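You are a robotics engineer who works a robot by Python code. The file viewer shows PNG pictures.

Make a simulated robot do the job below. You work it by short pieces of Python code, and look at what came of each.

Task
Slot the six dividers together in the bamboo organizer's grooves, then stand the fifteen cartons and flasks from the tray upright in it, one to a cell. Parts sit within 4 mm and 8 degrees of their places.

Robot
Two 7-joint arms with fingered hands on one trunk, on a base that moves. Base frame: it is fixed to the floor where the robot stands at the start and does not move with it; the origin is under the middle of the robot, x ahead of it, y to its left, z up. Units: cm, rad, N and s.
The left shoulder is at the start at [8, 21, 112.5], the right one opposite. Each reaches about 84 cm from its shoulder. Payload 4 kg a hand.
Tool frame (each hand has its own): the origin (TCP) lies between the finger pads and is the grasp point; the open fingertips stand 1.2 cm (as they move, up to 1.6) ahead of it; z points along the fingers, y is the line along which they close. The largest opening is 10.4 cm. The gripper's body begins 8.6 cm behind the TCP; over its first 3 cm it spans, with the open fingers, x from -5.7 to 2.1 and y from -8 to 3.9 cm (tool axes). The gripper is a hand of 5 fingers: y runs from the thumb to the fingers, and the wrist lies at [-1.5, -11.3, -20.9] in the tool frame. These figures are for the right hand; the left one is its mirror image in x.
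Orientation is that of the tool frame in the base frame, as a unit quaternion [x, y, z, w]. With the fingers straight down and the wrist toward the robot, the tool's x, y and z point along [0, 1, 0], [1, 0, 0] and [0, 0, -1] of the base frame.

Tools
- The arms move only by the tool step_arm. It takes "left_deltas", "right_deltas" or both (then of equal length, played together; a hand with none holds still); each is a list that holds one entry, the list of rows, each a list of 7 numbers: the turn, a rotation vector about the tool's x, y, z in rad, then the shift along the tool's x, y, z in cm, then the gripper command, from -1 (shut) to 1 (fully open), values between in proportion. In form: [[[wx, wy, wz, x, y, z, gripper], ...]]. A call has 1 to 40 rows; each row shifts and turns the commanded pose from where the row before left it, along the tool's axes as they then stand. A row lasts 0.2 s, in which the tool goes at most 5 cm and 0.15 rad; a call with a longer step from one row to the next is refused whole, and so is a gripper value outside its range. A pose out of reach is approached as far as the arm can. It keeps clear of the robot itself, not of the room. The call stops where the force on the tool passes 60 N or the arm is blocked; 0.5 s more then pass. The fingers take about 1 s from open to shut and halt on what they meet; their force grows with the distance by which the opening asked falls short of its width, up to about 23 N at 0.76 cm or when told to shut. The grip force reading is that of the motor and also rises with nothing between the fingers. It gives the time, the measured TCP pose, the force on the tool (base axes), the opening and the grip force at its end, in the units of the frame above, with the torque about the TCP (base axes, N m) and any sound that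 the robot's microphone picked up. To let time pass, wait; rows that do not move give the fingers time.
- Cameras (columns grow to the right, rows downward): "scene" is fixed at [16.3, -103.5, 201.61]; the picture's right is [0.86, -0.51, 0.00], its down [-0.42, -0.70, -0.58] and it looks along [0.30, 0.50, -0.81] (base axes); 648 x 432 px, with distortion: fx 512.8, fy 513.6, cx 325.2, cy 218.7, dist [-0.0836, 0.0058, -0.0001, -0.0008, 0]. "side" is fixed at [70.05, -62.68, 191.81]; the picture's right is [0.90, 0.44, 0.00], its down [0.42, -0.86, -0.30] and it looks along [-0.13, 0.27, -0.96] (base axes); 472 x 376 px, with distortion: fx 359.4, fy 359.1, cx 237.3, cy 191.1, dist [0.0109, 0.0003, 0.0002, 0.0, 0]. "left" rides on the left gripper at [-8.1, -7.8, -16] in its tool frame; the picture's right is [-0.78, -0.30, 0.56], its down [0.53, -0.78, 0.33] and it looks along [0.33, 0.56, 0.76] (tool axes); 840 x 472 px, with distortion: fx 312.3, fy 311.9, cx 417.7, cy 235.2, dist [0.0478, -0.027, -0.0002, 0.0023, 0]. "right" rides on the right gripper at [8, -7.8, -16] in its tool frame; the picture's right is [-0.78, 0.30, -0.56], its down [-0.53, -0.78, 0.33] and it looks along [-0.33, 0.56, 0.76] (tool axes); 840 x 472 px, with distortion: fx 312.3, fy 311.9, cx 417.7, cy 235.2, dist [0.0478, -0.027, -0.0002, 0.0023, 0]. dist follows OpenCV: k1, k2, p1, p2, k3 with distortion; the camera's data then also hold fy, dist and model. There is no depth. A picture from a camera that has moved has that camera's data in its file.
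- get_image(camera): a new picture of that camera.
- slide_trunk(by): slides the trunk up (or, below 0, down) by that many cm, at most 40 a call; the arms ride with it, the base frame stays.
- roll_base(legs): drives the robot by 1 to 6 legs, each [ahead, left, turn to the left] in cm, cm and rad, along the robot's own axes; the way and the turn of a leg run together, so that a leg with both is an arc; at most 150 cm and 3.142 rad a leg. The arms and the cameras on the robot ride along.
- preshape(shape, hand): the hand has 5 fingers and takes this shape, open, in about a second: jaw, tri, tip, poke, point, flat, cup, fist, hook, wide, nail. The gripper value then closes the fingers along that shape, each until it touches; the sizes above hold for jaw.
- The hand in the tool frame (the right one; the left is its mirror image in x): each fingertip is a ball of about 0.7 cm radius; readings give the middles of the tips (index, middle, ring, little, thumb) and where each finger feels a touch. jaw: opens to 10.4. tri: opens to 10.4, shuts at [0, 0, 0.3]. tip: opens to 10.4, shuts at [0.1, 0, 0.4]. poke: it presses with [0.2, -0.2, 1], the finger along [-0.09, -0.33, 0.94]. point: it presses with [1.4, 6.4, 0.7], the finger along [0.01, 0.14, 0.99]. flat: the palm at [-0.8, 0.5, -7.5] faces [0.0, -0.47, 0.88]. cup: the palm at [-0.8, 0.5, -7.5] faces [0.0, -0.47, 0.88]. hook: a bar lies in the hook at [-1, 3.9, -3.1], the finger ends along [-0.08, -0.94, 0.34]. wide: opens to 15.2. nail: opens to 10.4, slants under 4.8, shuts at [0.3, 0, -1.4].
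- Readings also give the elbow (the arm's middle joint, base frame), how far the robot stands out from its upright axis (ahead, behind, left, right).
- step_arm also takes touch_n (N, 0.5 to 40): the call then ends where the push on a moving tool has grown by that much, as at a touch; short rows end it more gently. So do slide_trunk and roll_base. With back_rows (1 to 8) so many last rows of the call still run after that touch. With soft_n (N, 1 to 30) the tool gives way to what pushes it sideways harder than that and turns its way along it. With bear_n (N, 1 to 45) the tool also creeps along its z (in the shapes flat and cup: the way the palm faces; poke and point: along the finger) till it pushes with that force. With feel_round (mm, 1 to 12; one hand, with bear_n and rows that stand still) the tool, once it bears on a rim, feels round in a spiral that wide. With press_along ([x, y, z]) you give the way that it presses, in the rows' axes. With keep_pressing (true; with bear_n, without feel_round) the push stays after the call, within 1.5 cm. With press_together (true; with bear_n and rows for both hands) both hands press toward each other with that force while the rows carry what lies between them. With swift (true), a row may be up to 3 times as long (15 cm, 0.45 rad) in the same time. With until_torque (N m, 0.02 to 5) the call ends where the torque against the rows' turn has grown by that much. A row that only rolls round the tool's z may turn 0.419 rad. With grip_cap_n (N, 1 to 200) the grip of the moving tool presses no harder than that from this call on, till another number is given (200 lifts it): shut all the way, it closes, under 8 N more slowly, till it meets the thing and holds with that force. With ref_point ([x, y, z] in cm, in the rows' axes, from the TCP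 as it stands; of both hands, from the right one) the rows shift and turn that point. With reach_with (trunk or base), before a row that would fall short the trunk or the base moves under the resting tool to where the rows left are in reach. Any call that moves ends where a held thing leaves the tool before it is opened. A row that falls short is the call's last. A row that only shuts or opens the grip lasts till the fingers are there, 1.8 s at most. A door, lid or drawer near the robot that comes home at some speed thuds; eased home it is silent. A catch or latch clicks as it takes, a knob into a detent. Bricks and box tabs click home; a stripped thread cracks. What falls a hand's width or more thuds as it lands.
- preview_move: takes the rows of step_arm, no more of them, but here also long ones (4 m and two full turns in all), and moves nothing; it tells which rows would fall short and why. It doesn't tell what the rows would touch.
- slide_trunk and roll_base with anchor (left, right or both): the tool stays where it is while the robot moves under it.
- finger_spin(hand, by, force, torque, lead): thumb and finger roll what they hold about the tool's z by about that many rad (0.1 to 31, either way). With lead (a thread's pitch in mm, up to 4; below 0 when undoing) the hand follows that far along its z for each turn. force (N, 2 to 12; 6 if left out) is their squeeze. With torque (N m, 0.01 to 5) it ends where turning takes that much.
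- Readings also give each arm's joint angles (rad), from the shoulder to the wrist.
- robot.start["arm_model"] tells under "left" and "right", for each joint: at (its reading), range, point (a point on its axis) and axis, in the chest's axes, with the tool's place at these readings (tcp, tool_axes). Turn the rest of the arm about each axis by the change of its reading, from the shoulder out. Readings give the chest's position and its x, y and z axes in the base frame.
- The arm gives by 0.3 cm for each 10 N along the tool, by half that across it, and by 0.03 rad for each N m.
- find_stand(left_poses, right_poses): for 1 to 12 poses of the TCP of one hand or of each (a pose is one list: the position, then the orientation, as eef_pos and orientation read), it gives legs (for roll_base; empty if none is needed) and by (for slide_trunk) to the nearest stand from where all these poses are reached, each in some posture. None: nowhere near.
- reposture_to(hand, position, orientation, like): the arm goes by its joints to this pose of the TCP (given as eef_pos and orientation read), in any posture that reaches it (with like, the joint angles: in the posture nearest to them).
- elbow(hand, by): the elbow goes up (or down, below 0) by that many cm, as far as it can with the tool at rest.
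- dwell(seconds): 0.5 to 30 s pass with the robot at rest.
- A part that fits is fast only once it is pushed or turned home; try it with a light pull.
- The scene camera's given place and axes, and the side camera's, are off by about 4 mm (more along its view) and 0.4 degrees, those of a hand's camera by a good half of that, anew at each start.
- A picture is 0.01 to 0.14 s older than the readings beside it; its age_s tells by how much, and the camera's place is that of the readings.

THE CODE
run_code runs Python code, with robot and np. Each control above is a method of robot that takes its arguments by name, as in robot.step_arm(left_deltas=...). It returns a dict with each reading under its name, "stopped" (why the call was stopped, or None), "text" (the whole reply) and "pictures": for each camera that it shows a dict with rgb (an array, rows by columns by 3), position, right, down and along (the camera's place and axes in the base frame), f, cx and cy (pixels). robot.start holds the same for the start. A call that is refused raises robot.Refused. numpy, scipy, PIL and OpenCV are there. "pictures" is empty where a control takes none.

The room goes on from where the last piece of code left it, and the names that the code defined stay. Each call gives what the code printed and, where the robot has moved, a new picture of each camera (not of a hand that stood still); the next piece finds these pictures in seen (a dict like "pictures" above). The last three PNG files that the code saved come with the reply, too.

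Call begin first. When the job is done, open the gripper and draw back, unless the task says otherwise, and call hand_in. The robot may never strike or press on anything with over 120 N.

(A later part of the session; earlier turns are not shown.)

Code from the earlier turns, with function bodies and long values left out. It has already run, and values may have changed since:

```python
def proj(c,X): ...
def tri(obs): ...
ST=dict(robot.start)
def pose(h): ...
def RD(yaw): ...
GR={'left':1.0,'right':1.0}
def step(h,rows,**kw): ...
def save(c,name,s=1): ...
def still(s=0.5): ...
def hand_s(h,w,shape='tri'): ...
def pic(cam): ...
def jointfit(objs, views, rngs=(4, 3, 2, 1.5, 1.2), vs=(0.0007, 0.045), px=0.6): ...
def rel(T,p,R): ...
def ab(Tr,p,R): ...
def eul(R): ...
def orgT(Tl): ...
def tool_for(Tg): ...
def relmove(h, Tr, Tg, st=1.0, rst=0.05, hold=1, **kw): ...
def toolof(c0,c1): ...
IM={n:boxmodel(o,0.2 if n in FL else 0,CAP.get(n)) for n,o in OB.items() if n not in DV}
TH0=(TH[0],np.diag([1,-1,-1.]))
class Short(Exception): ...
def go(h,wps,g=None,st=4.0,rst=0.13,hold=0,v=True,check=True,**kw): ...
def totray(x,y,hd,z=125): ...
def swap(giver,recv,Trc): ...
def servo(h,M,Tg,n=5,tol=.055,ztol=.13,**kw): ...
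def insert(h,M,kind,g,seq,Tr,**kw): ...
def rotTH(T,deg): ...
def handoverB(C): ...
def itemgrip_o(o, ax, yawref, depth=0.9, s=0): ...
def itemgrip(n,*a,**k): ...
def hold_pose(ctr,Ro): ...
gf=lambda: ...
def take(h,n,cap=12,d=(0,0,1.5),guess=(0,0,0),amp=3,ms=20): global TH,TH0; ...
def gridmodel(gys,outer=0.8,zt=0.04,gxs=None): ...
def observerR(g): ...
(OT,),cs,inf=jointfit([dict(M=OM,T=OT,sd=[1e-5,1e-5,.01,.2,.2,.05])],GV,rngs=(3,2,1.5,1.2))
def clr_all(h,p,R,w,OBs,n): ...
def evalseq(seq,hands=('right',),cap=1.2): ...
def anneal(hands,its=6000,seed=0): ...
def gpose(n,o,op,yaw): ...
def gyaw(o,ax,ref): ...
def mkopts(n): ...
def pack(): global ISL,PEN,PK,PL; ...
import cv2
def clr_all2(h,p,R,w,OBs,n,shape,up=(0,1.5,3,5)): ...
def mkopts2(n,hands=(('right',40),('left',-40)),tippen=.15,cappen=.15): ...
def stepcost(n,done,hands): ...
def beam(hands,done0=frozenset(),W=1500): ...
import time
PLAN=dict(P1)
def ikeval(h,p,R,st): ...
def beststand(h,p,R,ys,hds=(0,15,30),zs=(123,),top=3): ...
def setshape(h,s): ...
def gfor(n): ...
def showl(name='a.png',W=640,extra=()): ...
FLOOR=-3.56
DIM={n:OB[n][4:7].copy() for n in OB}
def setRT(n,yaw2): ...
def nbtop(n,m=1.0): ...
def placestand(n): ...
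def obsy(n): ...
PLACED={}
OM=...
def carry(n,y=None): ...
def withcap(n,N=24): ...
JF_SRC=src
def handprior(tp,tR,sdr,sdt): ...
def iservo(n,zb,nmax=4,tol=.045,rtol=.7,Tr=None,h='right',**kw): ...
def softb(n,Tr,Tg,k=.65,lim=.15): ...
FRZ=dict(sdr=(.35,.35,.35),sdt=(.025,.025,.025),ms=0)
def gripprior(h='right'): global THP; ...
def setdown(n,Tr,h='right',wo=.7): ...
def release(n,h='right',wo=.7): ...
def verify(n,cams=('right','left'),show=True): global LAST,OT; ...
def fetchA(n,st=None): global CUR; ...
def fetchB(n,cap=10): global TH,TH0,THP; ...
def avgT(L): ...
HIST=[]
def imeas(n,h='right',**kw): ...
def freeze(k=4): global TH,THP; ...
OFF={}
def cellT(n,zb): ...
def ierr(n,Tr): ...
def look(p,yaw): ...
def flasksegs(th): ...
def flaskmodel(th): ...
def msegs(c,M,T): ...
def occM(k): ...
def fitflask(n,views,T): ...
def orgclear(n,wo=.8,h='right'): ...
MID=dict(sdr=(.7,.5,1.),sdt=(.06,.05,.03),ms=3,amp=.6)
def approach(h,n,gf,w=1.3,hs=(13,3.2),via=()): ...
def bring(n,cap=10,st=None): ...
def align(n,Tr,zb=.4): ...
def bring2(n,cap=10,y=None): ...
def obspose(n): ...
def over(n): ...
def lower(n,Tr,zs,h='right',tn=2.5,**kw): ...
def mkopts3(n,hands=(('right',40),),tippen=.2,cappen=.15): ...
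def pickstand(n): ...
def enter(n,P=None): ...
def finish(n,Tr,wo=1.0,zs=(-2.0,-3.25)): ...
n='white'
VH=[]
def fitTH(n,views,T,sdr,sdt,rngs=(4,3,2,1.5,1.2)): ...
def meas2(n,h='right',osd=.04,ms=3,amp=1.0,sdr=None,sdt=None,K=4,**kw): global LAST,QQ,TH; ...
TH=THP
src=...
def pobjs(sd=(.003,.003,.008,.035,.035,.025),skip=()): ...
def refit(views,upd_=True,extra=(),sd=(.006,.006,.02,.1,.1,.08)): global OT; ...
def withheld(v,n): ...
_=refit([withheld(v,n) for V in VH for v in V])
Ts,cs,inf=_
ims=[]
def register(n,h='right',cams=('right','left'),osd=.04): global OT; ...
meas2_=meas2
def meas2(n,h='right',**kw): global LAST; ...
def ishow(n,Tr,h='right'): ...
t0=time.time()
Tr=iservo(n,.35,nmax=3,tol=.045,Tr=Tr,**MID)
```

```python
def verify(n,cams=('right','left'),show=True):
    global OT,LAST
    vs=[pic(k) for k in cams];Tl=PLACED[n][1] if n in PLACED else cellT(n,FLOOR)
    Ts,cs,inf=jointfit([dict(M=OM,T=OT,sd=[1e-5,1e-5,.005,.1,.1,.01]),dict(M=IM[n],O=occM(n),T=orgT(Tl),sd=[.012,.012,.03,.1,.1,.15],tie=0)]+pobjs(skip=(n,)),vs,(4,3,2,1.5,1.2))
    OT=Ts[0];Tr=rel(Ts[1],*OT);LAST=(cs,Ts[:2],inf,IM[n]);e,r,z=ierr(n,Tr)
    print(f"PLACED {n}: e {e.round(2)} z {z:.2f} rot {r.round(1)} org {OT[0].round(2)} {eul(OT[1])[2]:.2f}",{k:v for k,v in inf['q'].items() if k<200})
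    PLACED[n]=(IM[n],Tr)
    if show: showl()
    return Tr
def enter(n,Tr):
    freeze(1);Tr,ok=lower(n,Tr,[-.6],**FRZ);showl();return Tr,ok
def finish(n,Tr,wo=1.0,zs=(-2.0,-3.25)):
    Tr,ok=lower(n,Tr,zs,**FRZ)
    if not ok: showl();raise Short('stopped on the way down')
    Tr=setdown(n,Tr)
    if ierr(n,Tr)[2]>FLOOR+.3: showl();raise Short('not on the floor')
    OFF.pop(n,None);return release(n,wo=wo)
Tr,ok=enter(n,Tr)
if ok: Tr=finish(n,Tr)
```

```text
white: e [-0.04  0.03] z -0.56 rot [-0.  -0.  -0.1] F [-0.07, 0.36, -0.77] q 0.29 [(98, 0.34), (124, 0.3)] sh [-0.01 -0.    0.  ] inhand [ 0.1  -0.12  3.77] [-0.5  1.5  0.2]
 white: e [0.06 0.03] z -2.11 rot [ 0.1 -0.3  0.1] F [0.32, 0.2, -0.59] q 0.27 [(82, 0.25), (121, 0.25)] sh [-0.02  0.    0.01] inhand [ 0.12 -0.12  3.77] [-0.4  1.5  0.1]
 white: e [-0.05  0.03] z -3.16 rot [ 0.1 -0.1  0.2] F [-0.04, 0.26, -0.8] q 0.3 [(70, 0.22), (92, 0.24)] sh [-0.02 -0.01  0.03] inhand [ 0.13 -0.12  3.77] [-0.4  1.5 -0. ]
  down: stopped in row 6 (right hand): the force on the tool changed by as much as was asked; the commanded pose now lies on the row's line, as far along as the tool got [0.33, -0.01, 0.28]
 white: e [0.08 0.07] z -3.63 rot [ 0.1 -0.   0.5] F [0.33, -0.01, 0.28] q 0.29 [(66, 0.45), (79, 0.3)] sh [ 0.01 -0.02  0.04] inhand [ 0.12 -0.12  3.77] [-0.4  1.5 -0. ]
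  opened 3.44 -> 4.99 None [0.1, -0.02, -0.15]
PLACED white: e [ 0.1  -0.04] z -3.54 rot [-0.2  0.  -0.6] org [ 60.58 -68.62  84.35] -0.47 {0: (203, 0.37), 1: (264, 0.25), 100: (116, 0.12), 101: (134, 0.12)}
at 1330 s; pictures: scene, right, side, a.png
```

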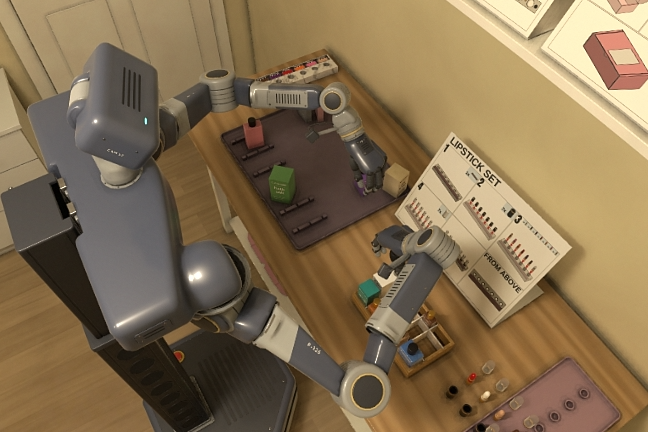

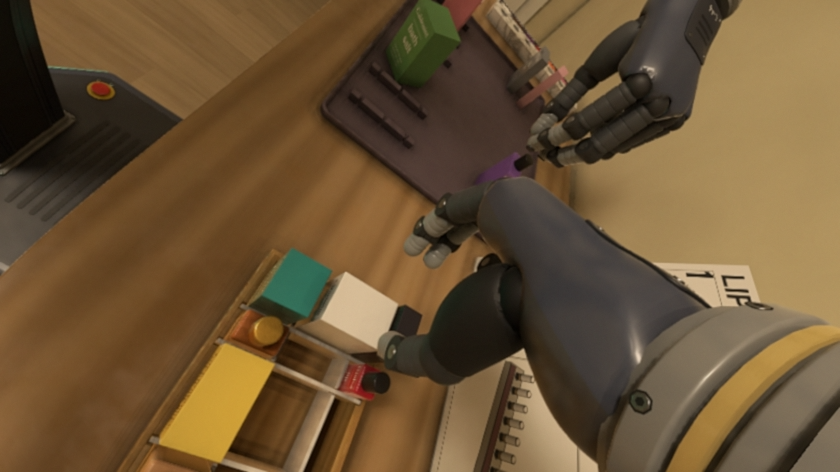

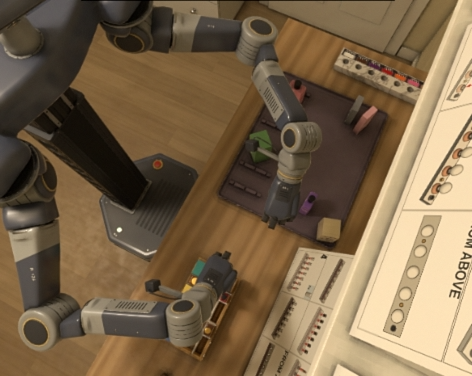

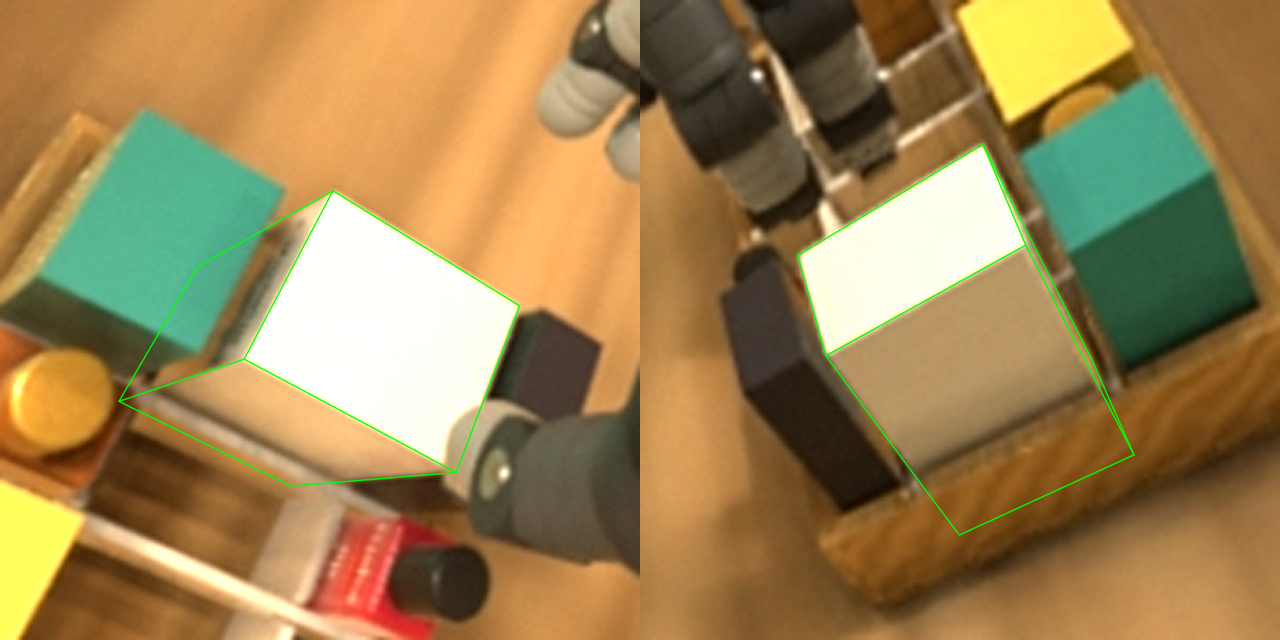

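```python
VH.clear()
totray(13,-20,10,124)
cv=[]
for p,yw in[((66,-36,104),0),((70,-22,104),-15)]:
    go('right',[(np.array(p,float),RD(yw))],v=False);still();cv.append(pic('right'))
save(np.vstack([cv2.resize(c['rgb'],None,fx=1.5,fy=1.5,interpolation=cv2.INTER_CUBIC) for c in cv]),'a.png')
```

```text
drive None [ 12.94  -20.21   10.256 123.9  ]
at 1344 s; pictures: scene, right, left, side, a.png
```

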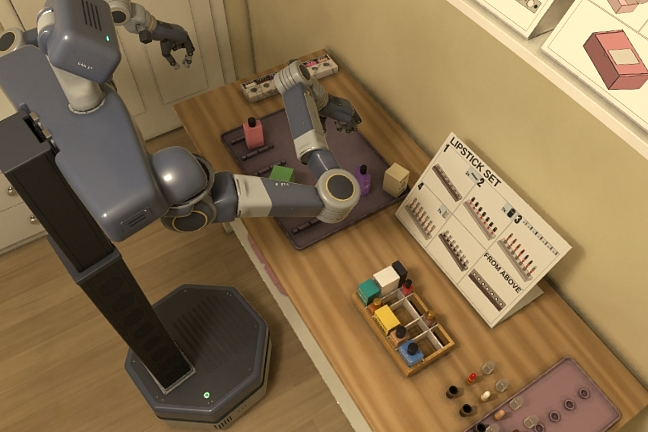

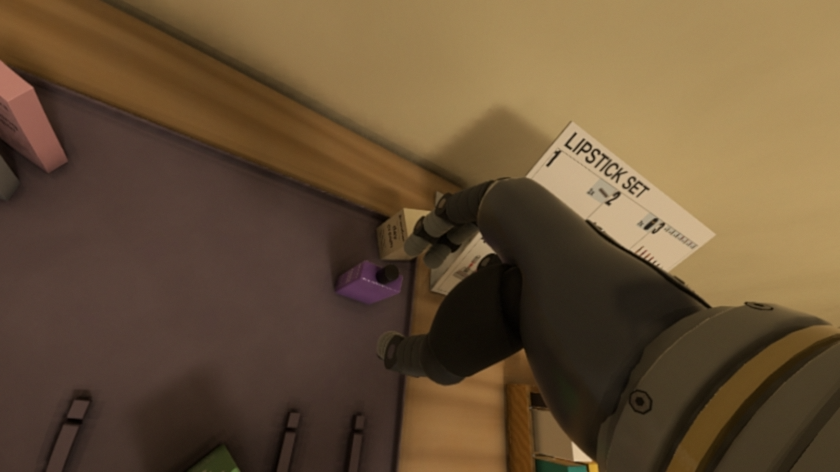

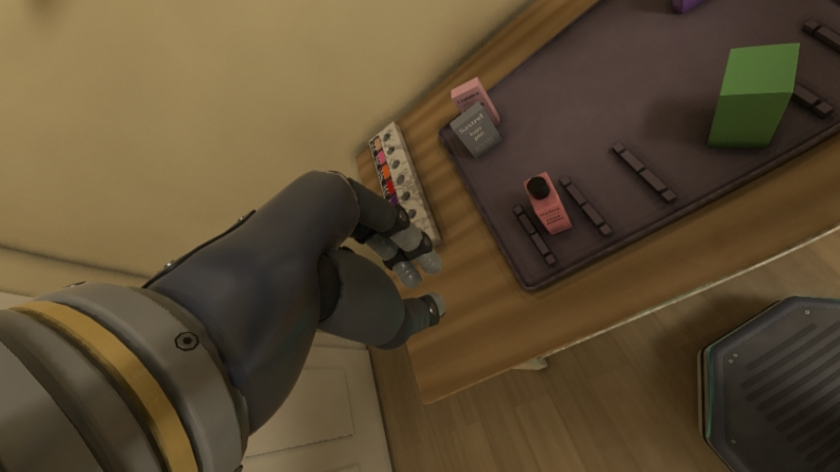

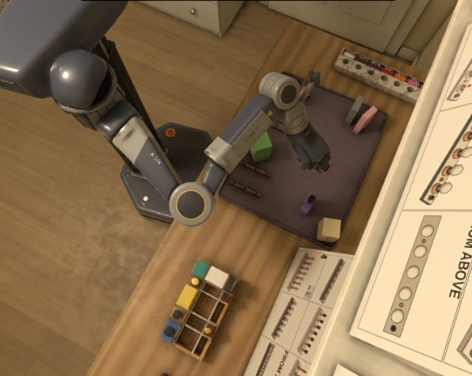

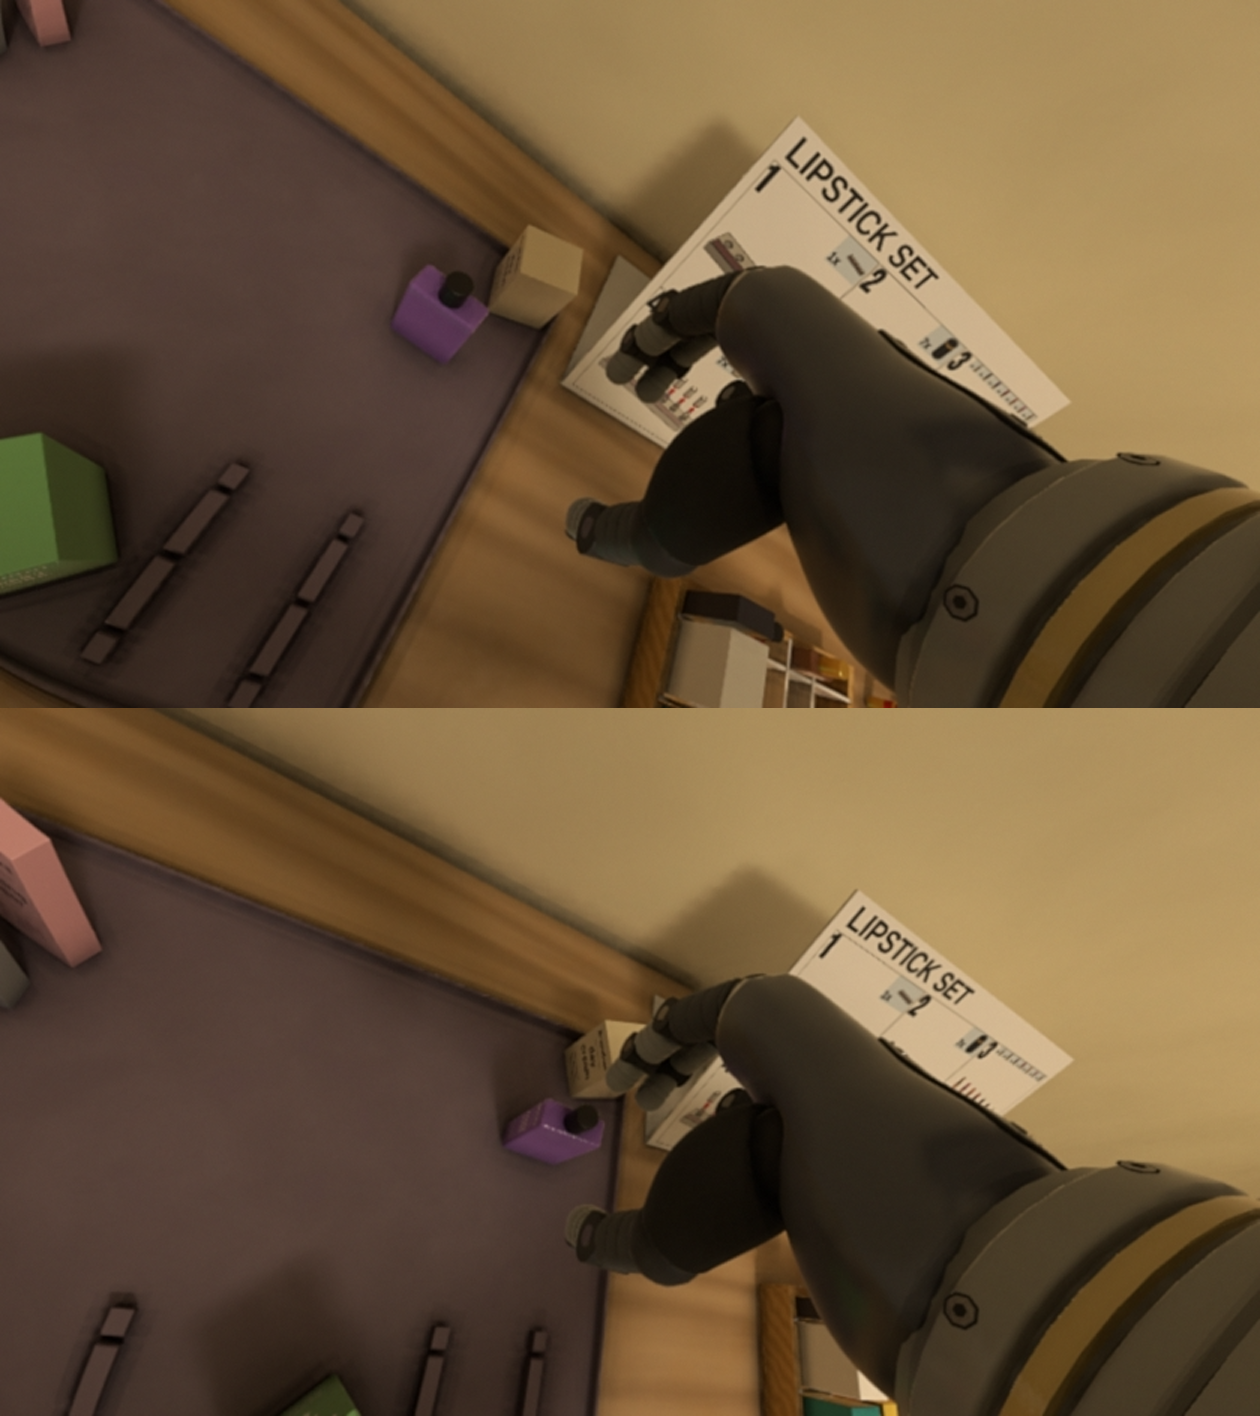

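```python
def t2(a,b): 
    r=tri([(cv[0],np.array(a)/1.5),(cv[1],(np.array(b)-[0,708])/1.5)]);return np.array(r[0] if isinstance(r,tuple) else r)
A=t2((562,384),(646,1143));B=t2((798,117),(857,890));C=t2((1070,402),(1073,1059));print(A,B,C)
n='cream';p,R=gfor(n)();S=hand_s('right',PLAN[n]['w']+1.3)
G=np.array([A+(B-A)*a+(C-B)*b for a in np.linspace(0,1,40) for b in np.linspace(0,1,50)])
for up in(0,3,6,10,14,18):
    X=p+S[:,:3]@R.T+[0,0,up];d=np.linalg.norm(X[:,None]-G[None],axis=2).min(1)-S[:,3];print(up,d.min().round(2),S[d.argmin()].round(1))
print(p,orgclear(n))
```

```text
[ 79.546 -39.965  80.252] [ 94.581 -39.891 106.284] [ 94.721 -81.657 106.368]
0 2.76 [-4.8  2.  -8.5  1. ]
3 3.08 [-4.6  1.7 -6.2  0.9]
6 3.53 [-4.4  1.4 -4.3  0.8]
10 4.7 [-4.4  1.4 -4.3  0.8]
14 6.24 [-4.4  1.4 -4.3  0.8]
18 7.97 [-4.4  1.4 -4.3  0.8]
[ 84.889 -32.159  87.505] ([2.1, 2.17], [(1.5, 'tan'), (1.62, 'brown'), (1.83, 'blue')])
at 1344 s; pictures: none, as the robot has not moved
```

```python
def over(n):
    h='right';op=PLAN[n];setRT(n,op['yaw2']);VH.clear()
    zb=max(nbtop(n,3)+3.0,4)
    pt,Rt=tool_for(cellT(n,zb));go(h,[(np.r_[pt[:2],max(pt[2],105)],Rt)],rst=.1,st=3,v=False)
    po,Ro=obspose(n);go('left',[(np.array([58,max(-32,po[1]+12),106]),RD(-50)),(po,Ro)],v=False)
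    go(h,[(pt,Rt)],st=2,v=False)
    Tr=imeas(n,osd=.25,ms=8,amp=1.5);print('  org',OT[0].round(2),eul(OT[1])[2].round(2));showl();return Tr
def align(n,Tr,zb=.35):
    HIST[:]=[TH];t=nbtop(n,1.0)
    Tr=iservo(n,t+.6,Tr=Tr,nmax=2,tol=.1,rtol=.8);freeze(1);showl('b.png')
    if t>2.5: Tr=iservo(n,t/2,Tr=Tr,nmax=1,tol=.06,**MID)
    return iservo(n,zb,Tr=Tr,nmax=4,tol=.045,**MID)
SDR=(1.5,1.0,2.5)
fetchA(n)
```

```text
cream yaw 17 (np.float64(0.52), np.float64(-32.0), 15, 124, np.float64(0.69), [0.5, 1.1, -1.4, 0.9, 0.8, -0.9, 0.5], [52.0, -57.0, 111.0])
drive None [ 13.23  -32.17   14.897 123.93 ]
right p=[ 84.89 -32.14 100.76] err=[ 0.   -0.02 -0.25] [-0.1 -0.  -0.2] F=[0.0, -1.4, 0.1] w=6.36 q=[ 0.5  1.3 -1.3  1.   0.9 -1.1  0.5] elb=[ 54. -59. 117.] stop=None
  recheck ['purple', 'cream'] suspect: []
  cream: moved [-0.03  0.01 -0.    0.06] n=204 q=0.12
  clear [(3.57, 'purple')]
fine right [ 84.93 -32.17  91.21] err [-0.07  0.02  0.1 ] [0.02 0.03 0.3 ]
  recheck ['purple', 'cream'] suspect: []
  cream: moved [ 0.05 -0.01 -0.   -0.13] n=164 q=0.2
at 1358 s; pictures: scene, right, left, side, c.png
```

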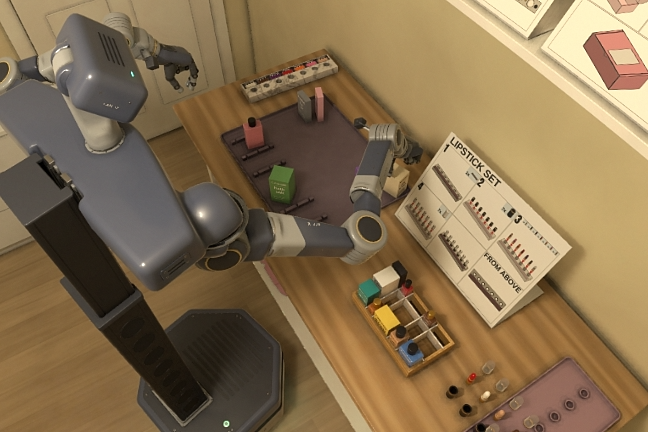

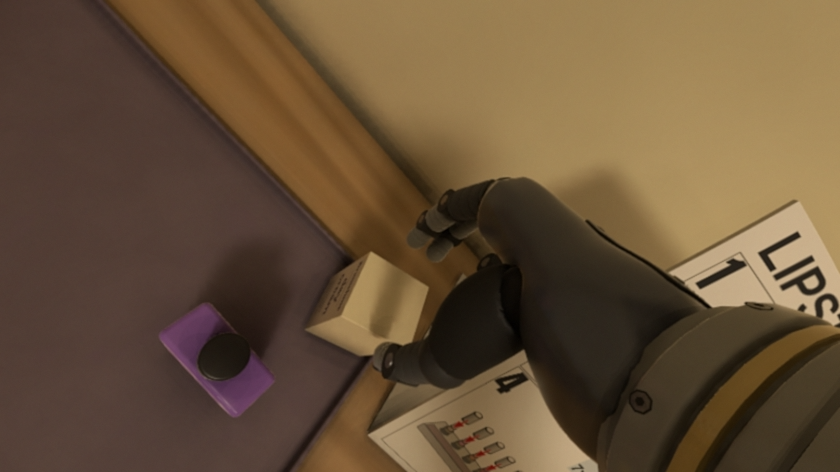

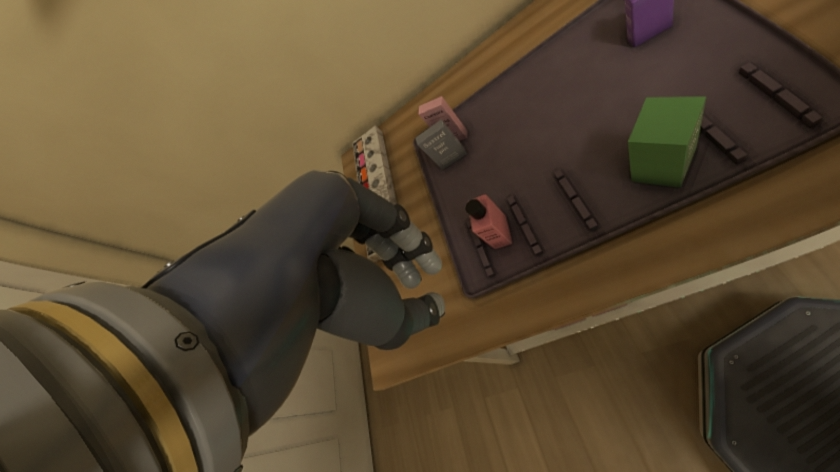

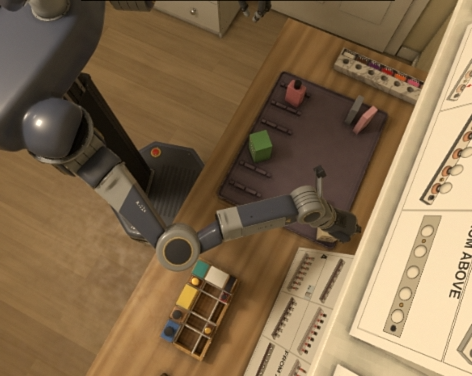

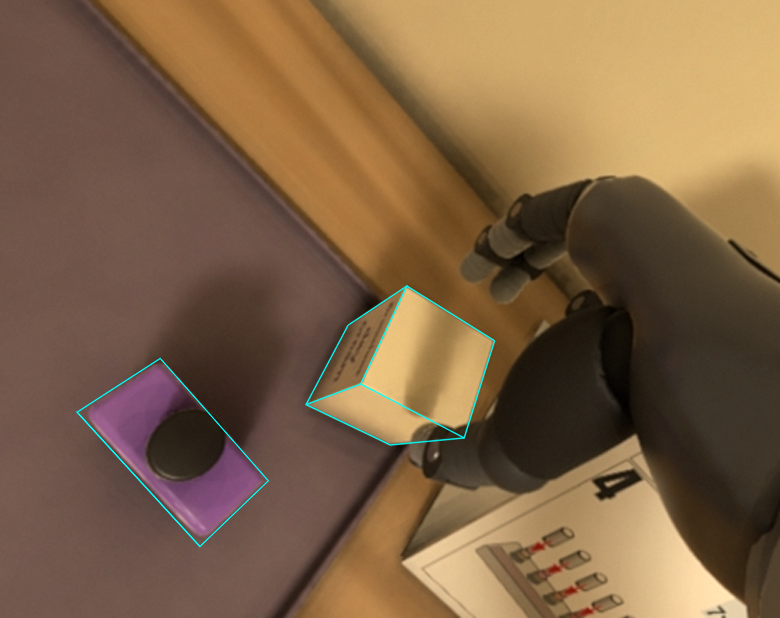

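```python
Tr=bring2(n,cap=11)
```

```text
fine right [ 84.83 -32.08  87.44] err [ 0.09 -0.08  0.07] [-0.09  0.46  0.15]
  tips [ 0.86  3.72  0.39 -0.85  3.81  0.42 -0.01 -3.97  0.32] stop None
  cream: moved [ 0.04 -0.06 -0.   -0.16] n=136 q=0.18
  grip 4.28 11.1
  prior [-0.1  -0.15  2.98] rz -1.3 was -0.1 touch [[0.88, 2.28, 0.4], [-0.87, 2.32, 0.36], None, None, [0.0, -2.55, 0.17]]
in hand [-0.15 -0.18  3.09] [0.1 0.3 0.2] {0: (144, 0.15)} score 111 [0.1  0.13 0.15 0.05 0.04 0.03]
F [0.37, -0.25, -0.83] T [0.01, 0.0, 0.0]
  recheck ['purple'] suspect: []
place stand [(np.float64(0.55), -56, np.float64(0.56)), (np.float64(0.55), -60, np.float64(0.6)), (np.float64(0.49), -52, np.float64(0.52))]
drive None [ 12.44  -55.61   -0.115 123.89 ]
 cream: e [ 0.06 -0.08] z 6.53 rot [-0.2 -1.2  0.3] F [0.06, 0.62, -0.73] q 0.21 [(146, 0.2), (148, 0.16)] sh [-0. -0.  0.] inhand [-0.12 -0.28  3.02] [ 0.2 -0.7 -0.2]
  org [ 60.58 -68.6   84.35] -0.4
 cream: e [ 0.03 -0.01] z 4.01 rot [-0.   0.2 -0.5] F [-0.12, 0.33, -0.82] q 0.31 [(144, 0.19), (153, 0.23)] sh [-0.01 -0.    0.  ] inhand [-0.12 -0.28  3.03] [ 0.  -0.7  0.3]
 cream: e [0.03 0.03] z 1.76 rot [ 0.1  0.1 -0.5] F [0.05, -0.07, -1.1] q 0.27 [(144, 0.19), (154, 0.19)] sh [ 0.   -0.01  0.01] inhand [-0.12 -0.28  3.03] [ 0.1 -0.8  0.6]
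 cream: e [-0.01 -0.05] z 0.32 rot [-0.  -0.3  0.1] F [-0.18, 0.23, -0.7] q 0.29 [(123, 0.24), (154, 0.21)] sh [-0.02 -0.01  0.03] inhand [-0.11 -0.28  3.02] [ 0.1 -0.9  0.6]
 cream: e [ 0.06 -0.03] z 0.37 rot [0.2 0.1 0.7] F [0.15, -0.13, -0.99] q 0.3 [(120, 0.28), (154, 0.29)] sh [ 0.02 -0.02  0.02] inhand [-0.12 -0.29  3.02] [-0.1 -0.8  0.3]
 cream: e [-0.01  0.04] z 0.37 rot [ 0.1  0.  -0.3] F [-0.15, 0.05, -0.63] q 0.31 [(119, 0.45), (144, 0.36)] sh [ 0.   -0.    0.04] inhand [-0.12 -0.28  3.03] [ 0.  -0.8  0.5]
at 1390 s; pictures: scene, right, left, side, b.png, a.png
```

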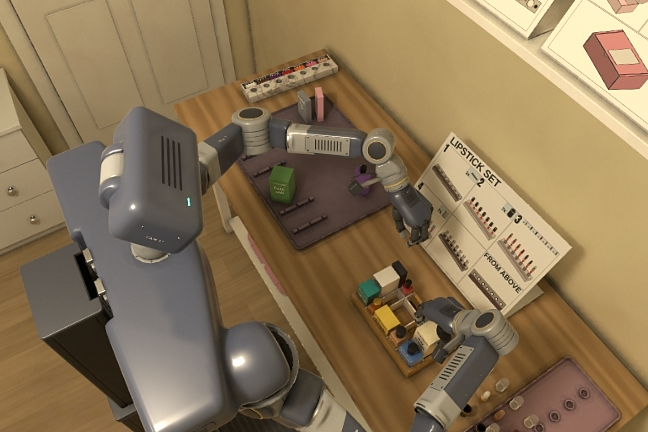

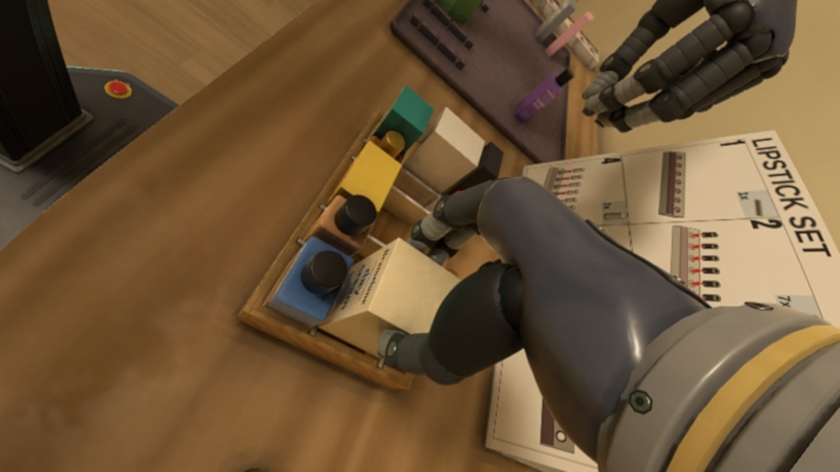

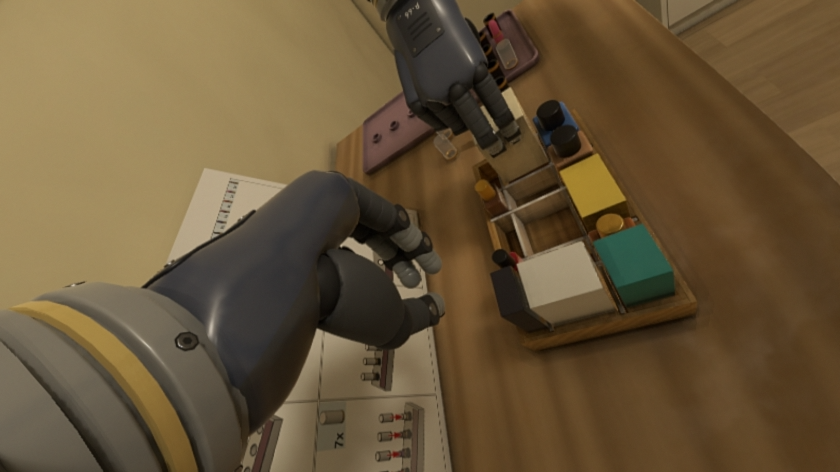

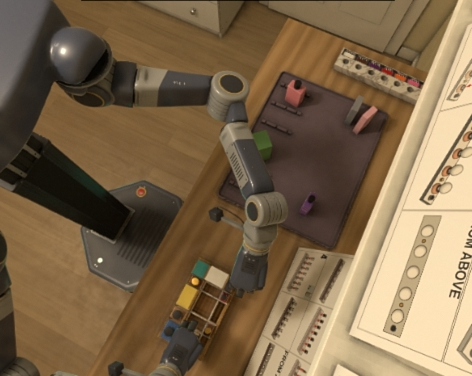

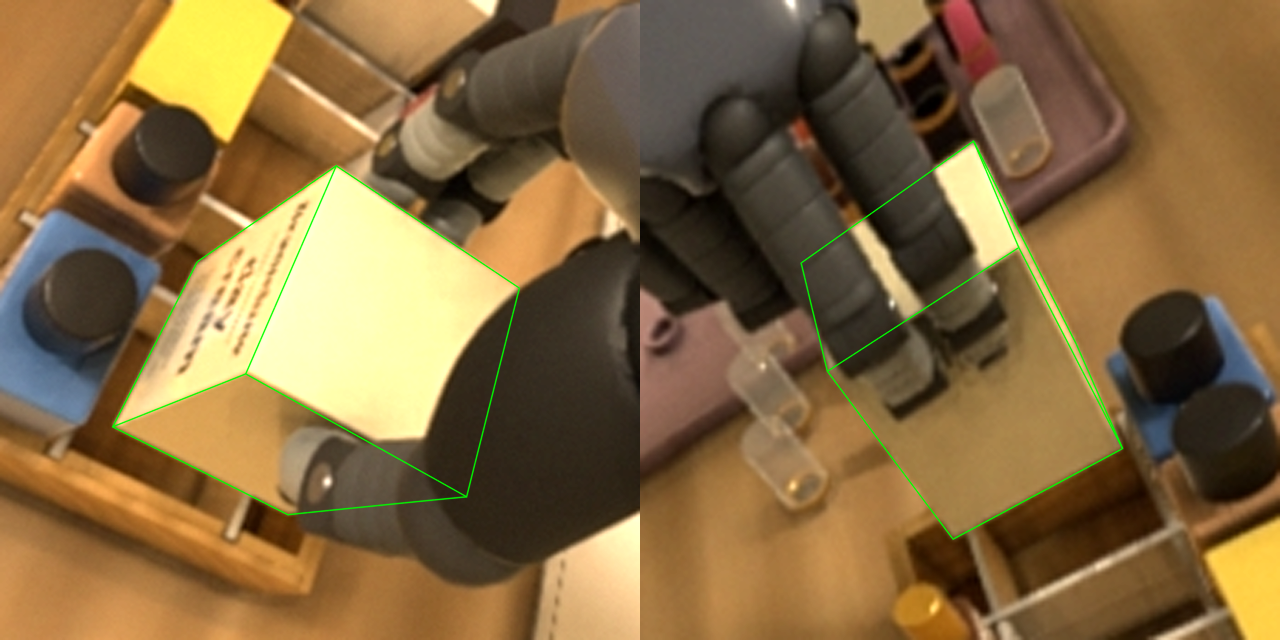

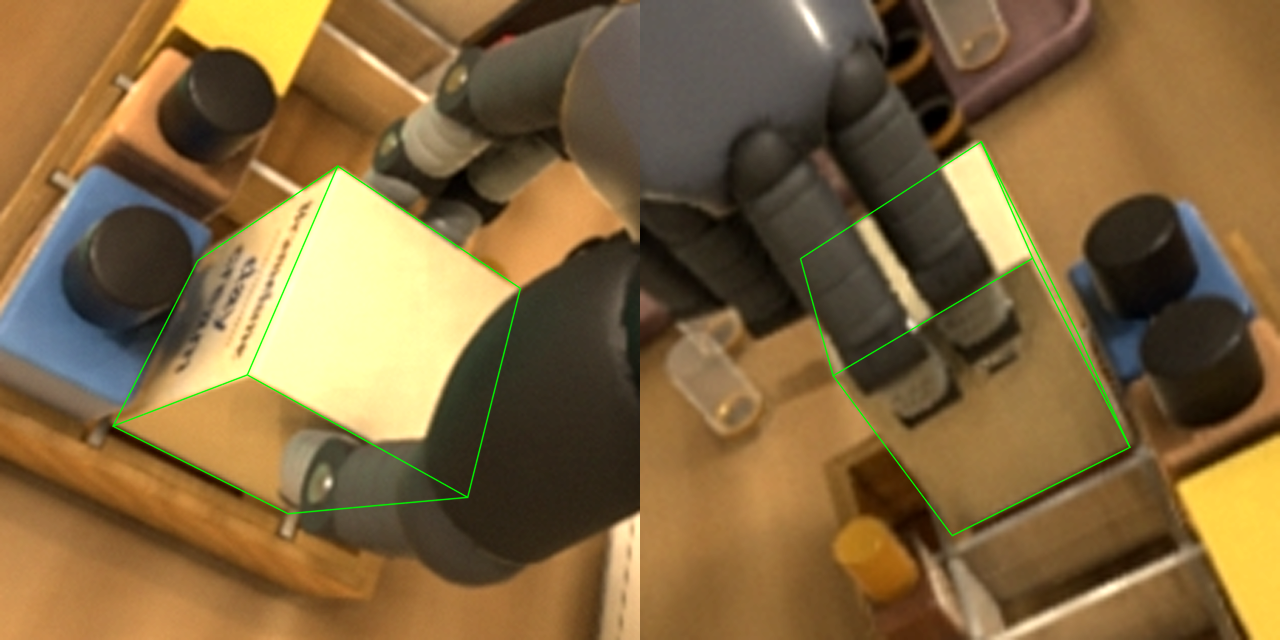

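```python
Tr,ok=enter(n,Tr)
if ok: Tr=finish(n,Tr)
```

```text
stopped in row 4 (right hand): the force on the tool changed
 cream: e [0.03 0.04] z -0.11 rot [-0.2 -0.  -0.7] F [0.04, -0.01, -0.35] q 0.31 [(70, 0.6), (119, 0.44)] sh [0.01 0.   0.01] inhand [-0.12 -0.28  3.03] [ 0.1 -0.8  0.6]
at 1392 s; pictures: scene, right, side, a.png
```

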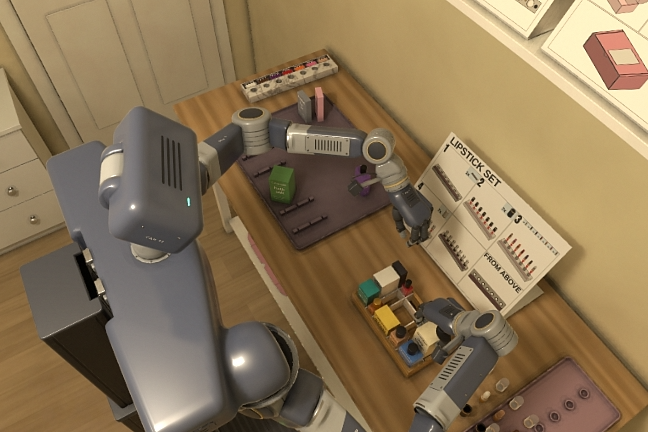

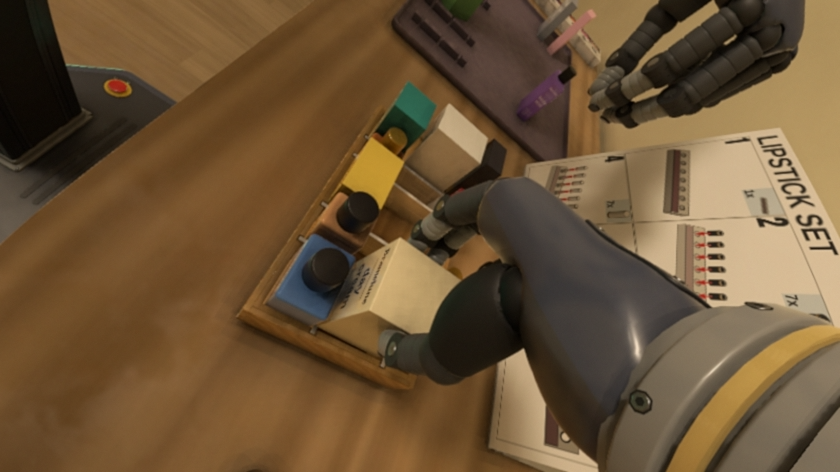

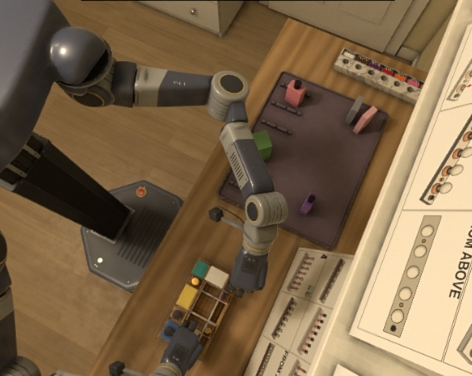

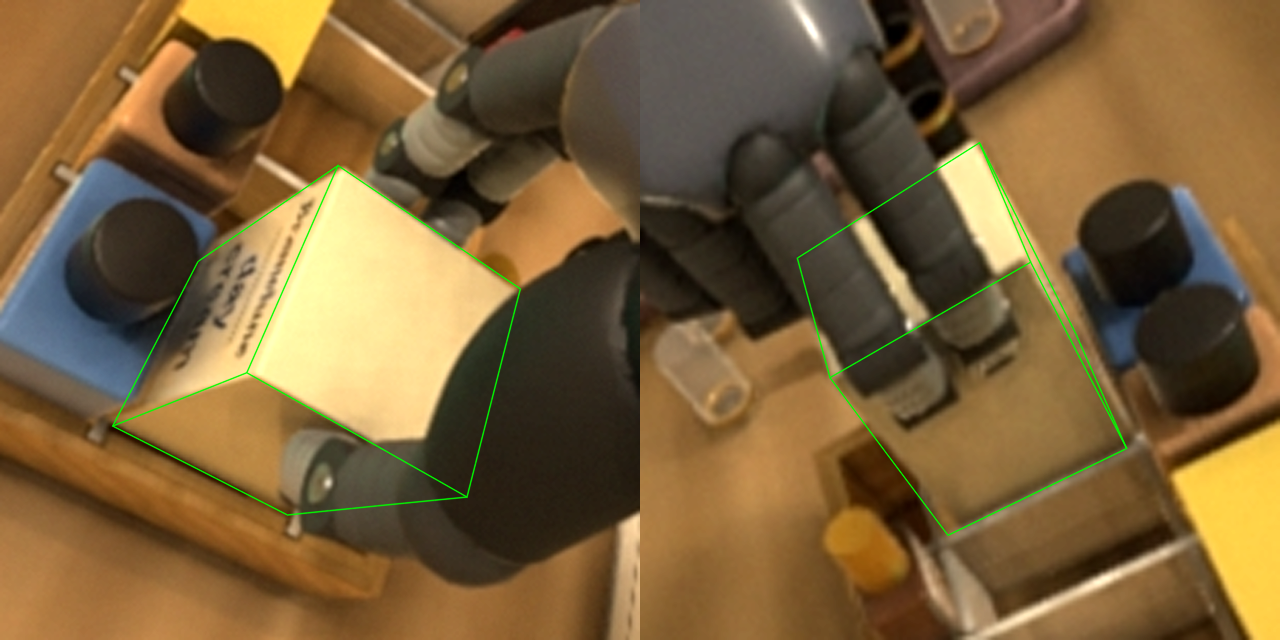

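```python
def ft(k=5,h='right'):
    F=[];T=[]
    for i in range(k): still();F.append(ST[h+'_mean force']);T.append(ST[h+'_torque'])
    return np.mean(F,0),np.mean(T,0)
def probe(n,Tr,h='right'):
    relmove(h,Tr,(Tr[0]+[0,0,.15],Tr[1]));F1,T1=ft(4)
    p,R=pose(h);step(h,[[0,0,0,0,0,0,GR[h]]]*8,bear_n=3);F2=np.array(ST.get(h+'_mean force',ST[h+'_contact_force']));T2=np.array(ST[h+'_torque']);F3,T3=ft(4)
    for F,T in((F2,T2),(F3,T3)):
        dF=F-F1;dT=(T-T1)*100;rz=-(TH[0][2]+DIM[n][2]/2)
        print('  dF',dF.round(2),'dT',dT.round(1),'contact at x,y',np.round([(rz*dF[0]-dT[1])/dF[2],(dT[0]+rz*dF[1])/dF[2]],1))
probe(n,Tr);Tr=imeas(n,**FRZ)
```

```text
dF [0.97 0.27 2.85] dT [-3.5 -1.5 -4.2] contact at x,y [-1.8 -1.9]
  dF [1.37 0.22 3.47] dT [-3.2  2.8  1.5] contact at x,y [-3.5 -1.4]
 cream: e [-0.04  0.07] z -0.11 rot [-0.1 -0.1 -0.7] F [0.96, 0.33, 2.59] q 0.3 [(79, 0.56), (101, 0.56)] sh [0.02 0.02 0.02] inhand [-0.12 -0.28  3.03] [ 0.1 -0.8  0.6]
at 1399 s; pictures: scene, side
```

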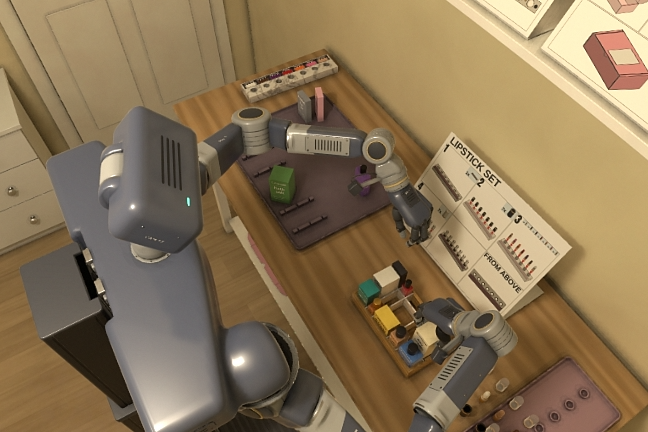

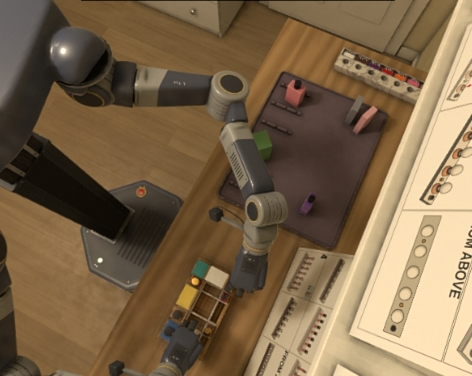

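```python
relmove('right',Tr,(Tr[0]+[0,0,.5],Tr[1]));OFF[n]=np.array([.08,0.0])
Tr=iservo(n,.25,nmax=4,tol=.035,rtol=.4,**FRZ)
Tr,ok=enter(n,Tr)
if ok: Tr=finish(n,Tr)
```

```text
cream: e [-0.13  0.05] z 0.25 rot [-0.1 -0.  -0.9] F [0.31, 0.1, -0.53] q 0.34 [(113, 0.26), (154, 0.39)] sh [-0.02 -0.02  0.07] inhand [-0.12 -0.28  3.02] [ 0.  -0.8  0.7]
 cream: e [-0.12  0.04] z 0.22 rot [0.2 0.2 0.5] F [-0.05, -0.42, -1.08] q 0.31 [(118, 0.35), (156, 0.26)] sh [-0.01 -0.03  0.05] inhand [-0.12 -0.29  3.02] [-0.  -0.8  0.5]
 cream: e [-0. -0.] z 0.29 rot [0.3 0.2 0.4] F [0.19, -0.21, -1.11] q 0.29 [(121, 0.32), (157, 0.22)] sh [-0.   -0.01  0.03] inhand [-0.12 -0.29  3.02] [-0.  -0.8  0.5]
 cream: e [ 0.02 -0.11] z 0.19 rot [-0.7  0.1 -0.1] F [0.05, 0.48, -1.42] q 0.3 [(119, 0.31), (157, 0.26)] sh [-0.   -0.04  0.02] inhand [-0.12 -0.29  3.02] [-0.  -0.8  0.5]
 cream: e [0.01 0.04] z 0.30 rot [ 0.1 -0.1  0.3] F [0.07, -0.02, -1.09] q 0.31 [(120, 0.37), (158, 0.34)] sh [ 0.01 -0.04  0.06] inhand [-0.12 -0.28  3.03] [-0.  -0.8  0.5]
 cream: e [-0.02 -0.04] z -0.57 rot [-0.1 -0.3 -0.8] F [-0.17, -0.09, -1.12] q 0.32 [(94, 0.21), (125, 0.4)] sh [ 0.   -0.01  0.02] inhand [-0.12 -0.28  3.02] [ 0.  -0.7  0.9]
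 cream: e [ 0.07 -0.02] z -2.08 rot [-0.1 -0.  -0.4] F [0.48, -0.31, -0.76] q 0.37 [(79, 0.2), (101, 0.42)] sh [ 0.01 -0.    0.02] inhand [-0.13 -0.29  3.01] [-0.  -0.5  1. ]
 cream: e [-0.05  0.06] z -3.23 rot [0.1 0.2 0. ] F [0.12, 0.17, -0.86] q 0.38 [(73, 0.22), (86, 0.37)] sh [ 0.01 -0.    0.02] inhand [-0.13 -0.28  3.01] [-0.2 -0.4  0.9]
  down: stopped in row 5 (right hand): the force on the tool changed by as much as was asked; the commanded pose now lies on the row's line, as far along as the tool got [-0.03, 0.04, -0.42]
 cream: e [-0.1 -0. ] z -3.52 rot [0.  0.4 0.4] F [-0.03, 0.04, -0.42] q 0.41 [(70, 0.23), (74, 0.34)] sh [ 0.01 -0.    0.02] inhand [-0.12 -0.28  3.01] [-0.2 -0.3  0.7]
  opened 4.28 -> 6.0 None [0.06, 0.02, 0.01]
PLACED cream: e [ 0.01 -0.04] z -3.52 rot [-0.4  0.2  0.8] org [ 60.59 -68.57  84.31] -0.48 {0: (287, 0.26), 1: (372, 0.23), 100: (108, 0.13), 101: (128, 0.13)}
at 1416 s; pictures: scene, right, side, a.png
```

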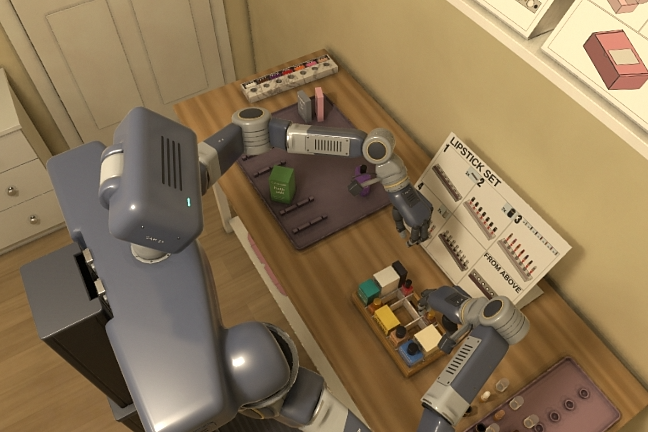

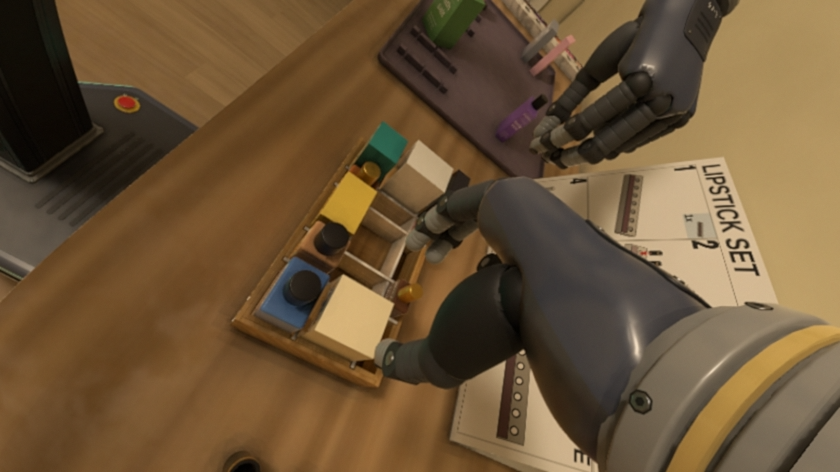

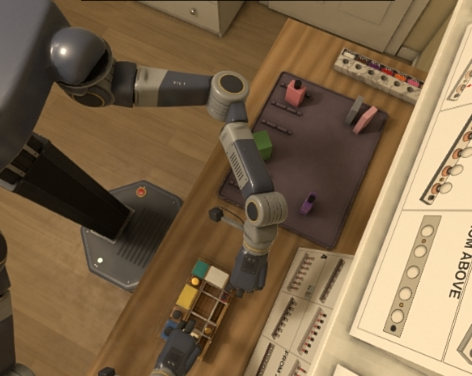

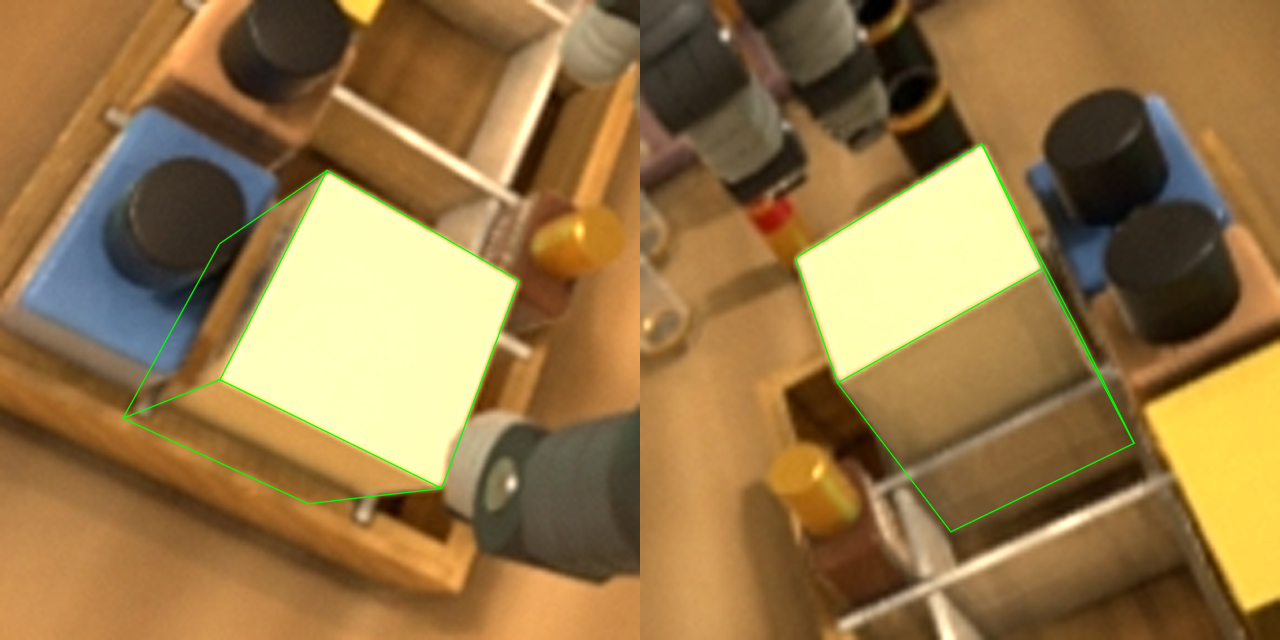

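```python
n='pinkbox';print(PLAN[n]['dep'],PLAN[n]['s'],orgclear(n));fetchA(n)
```

```text
0.3 0.9611078895604752 ([5.34, 5.35], [(1.2, 'cream'), (2.49, 'brown'), (4.99, 'blue')])
pinkbox yaw -22 (np.float64(0.52), np.float64(7.0), 15, 124, np.float64(0.55), [0.3, 1.3, -1.6, 1.0, 0.7, -1.3, 1.5], [55.0, -15.0, 116.0])
drive None [ 13.28    6.21   15.011 123.96 ]
right p=[ 82.12   7.42 103.65] err=[-0.05 -0.18  0.03] [ 0.3 -0.1  0. ] F=[0.0, -1.0, -0.4] w=3.36 q=[ 0.3  1.4 -1.2  1.1  0.6 -1.6  1.3] elb=[ 56. -15. 118.] stop=None
  recheck ['grey', 'pinkbox'] suspect: []
  pinkbox: moved [-0.13  0.09  0.    0.65] n=198 q=0.11
  clear [(0.74, 'grey'), (17.97, 'rose')]
fine right [82.    7.36 94.31] err [-0.08 -0.02  0.16] [-0.23 -0.26 -0.35]
  recheck ['grey', 'pinkbox'] suspect: []
  pinkbox: moved [ 0.14 -0.1  -0.    0.02] n=152 q=0.15
at 1435 s; pictures: scene, right, left, side, c.png
```

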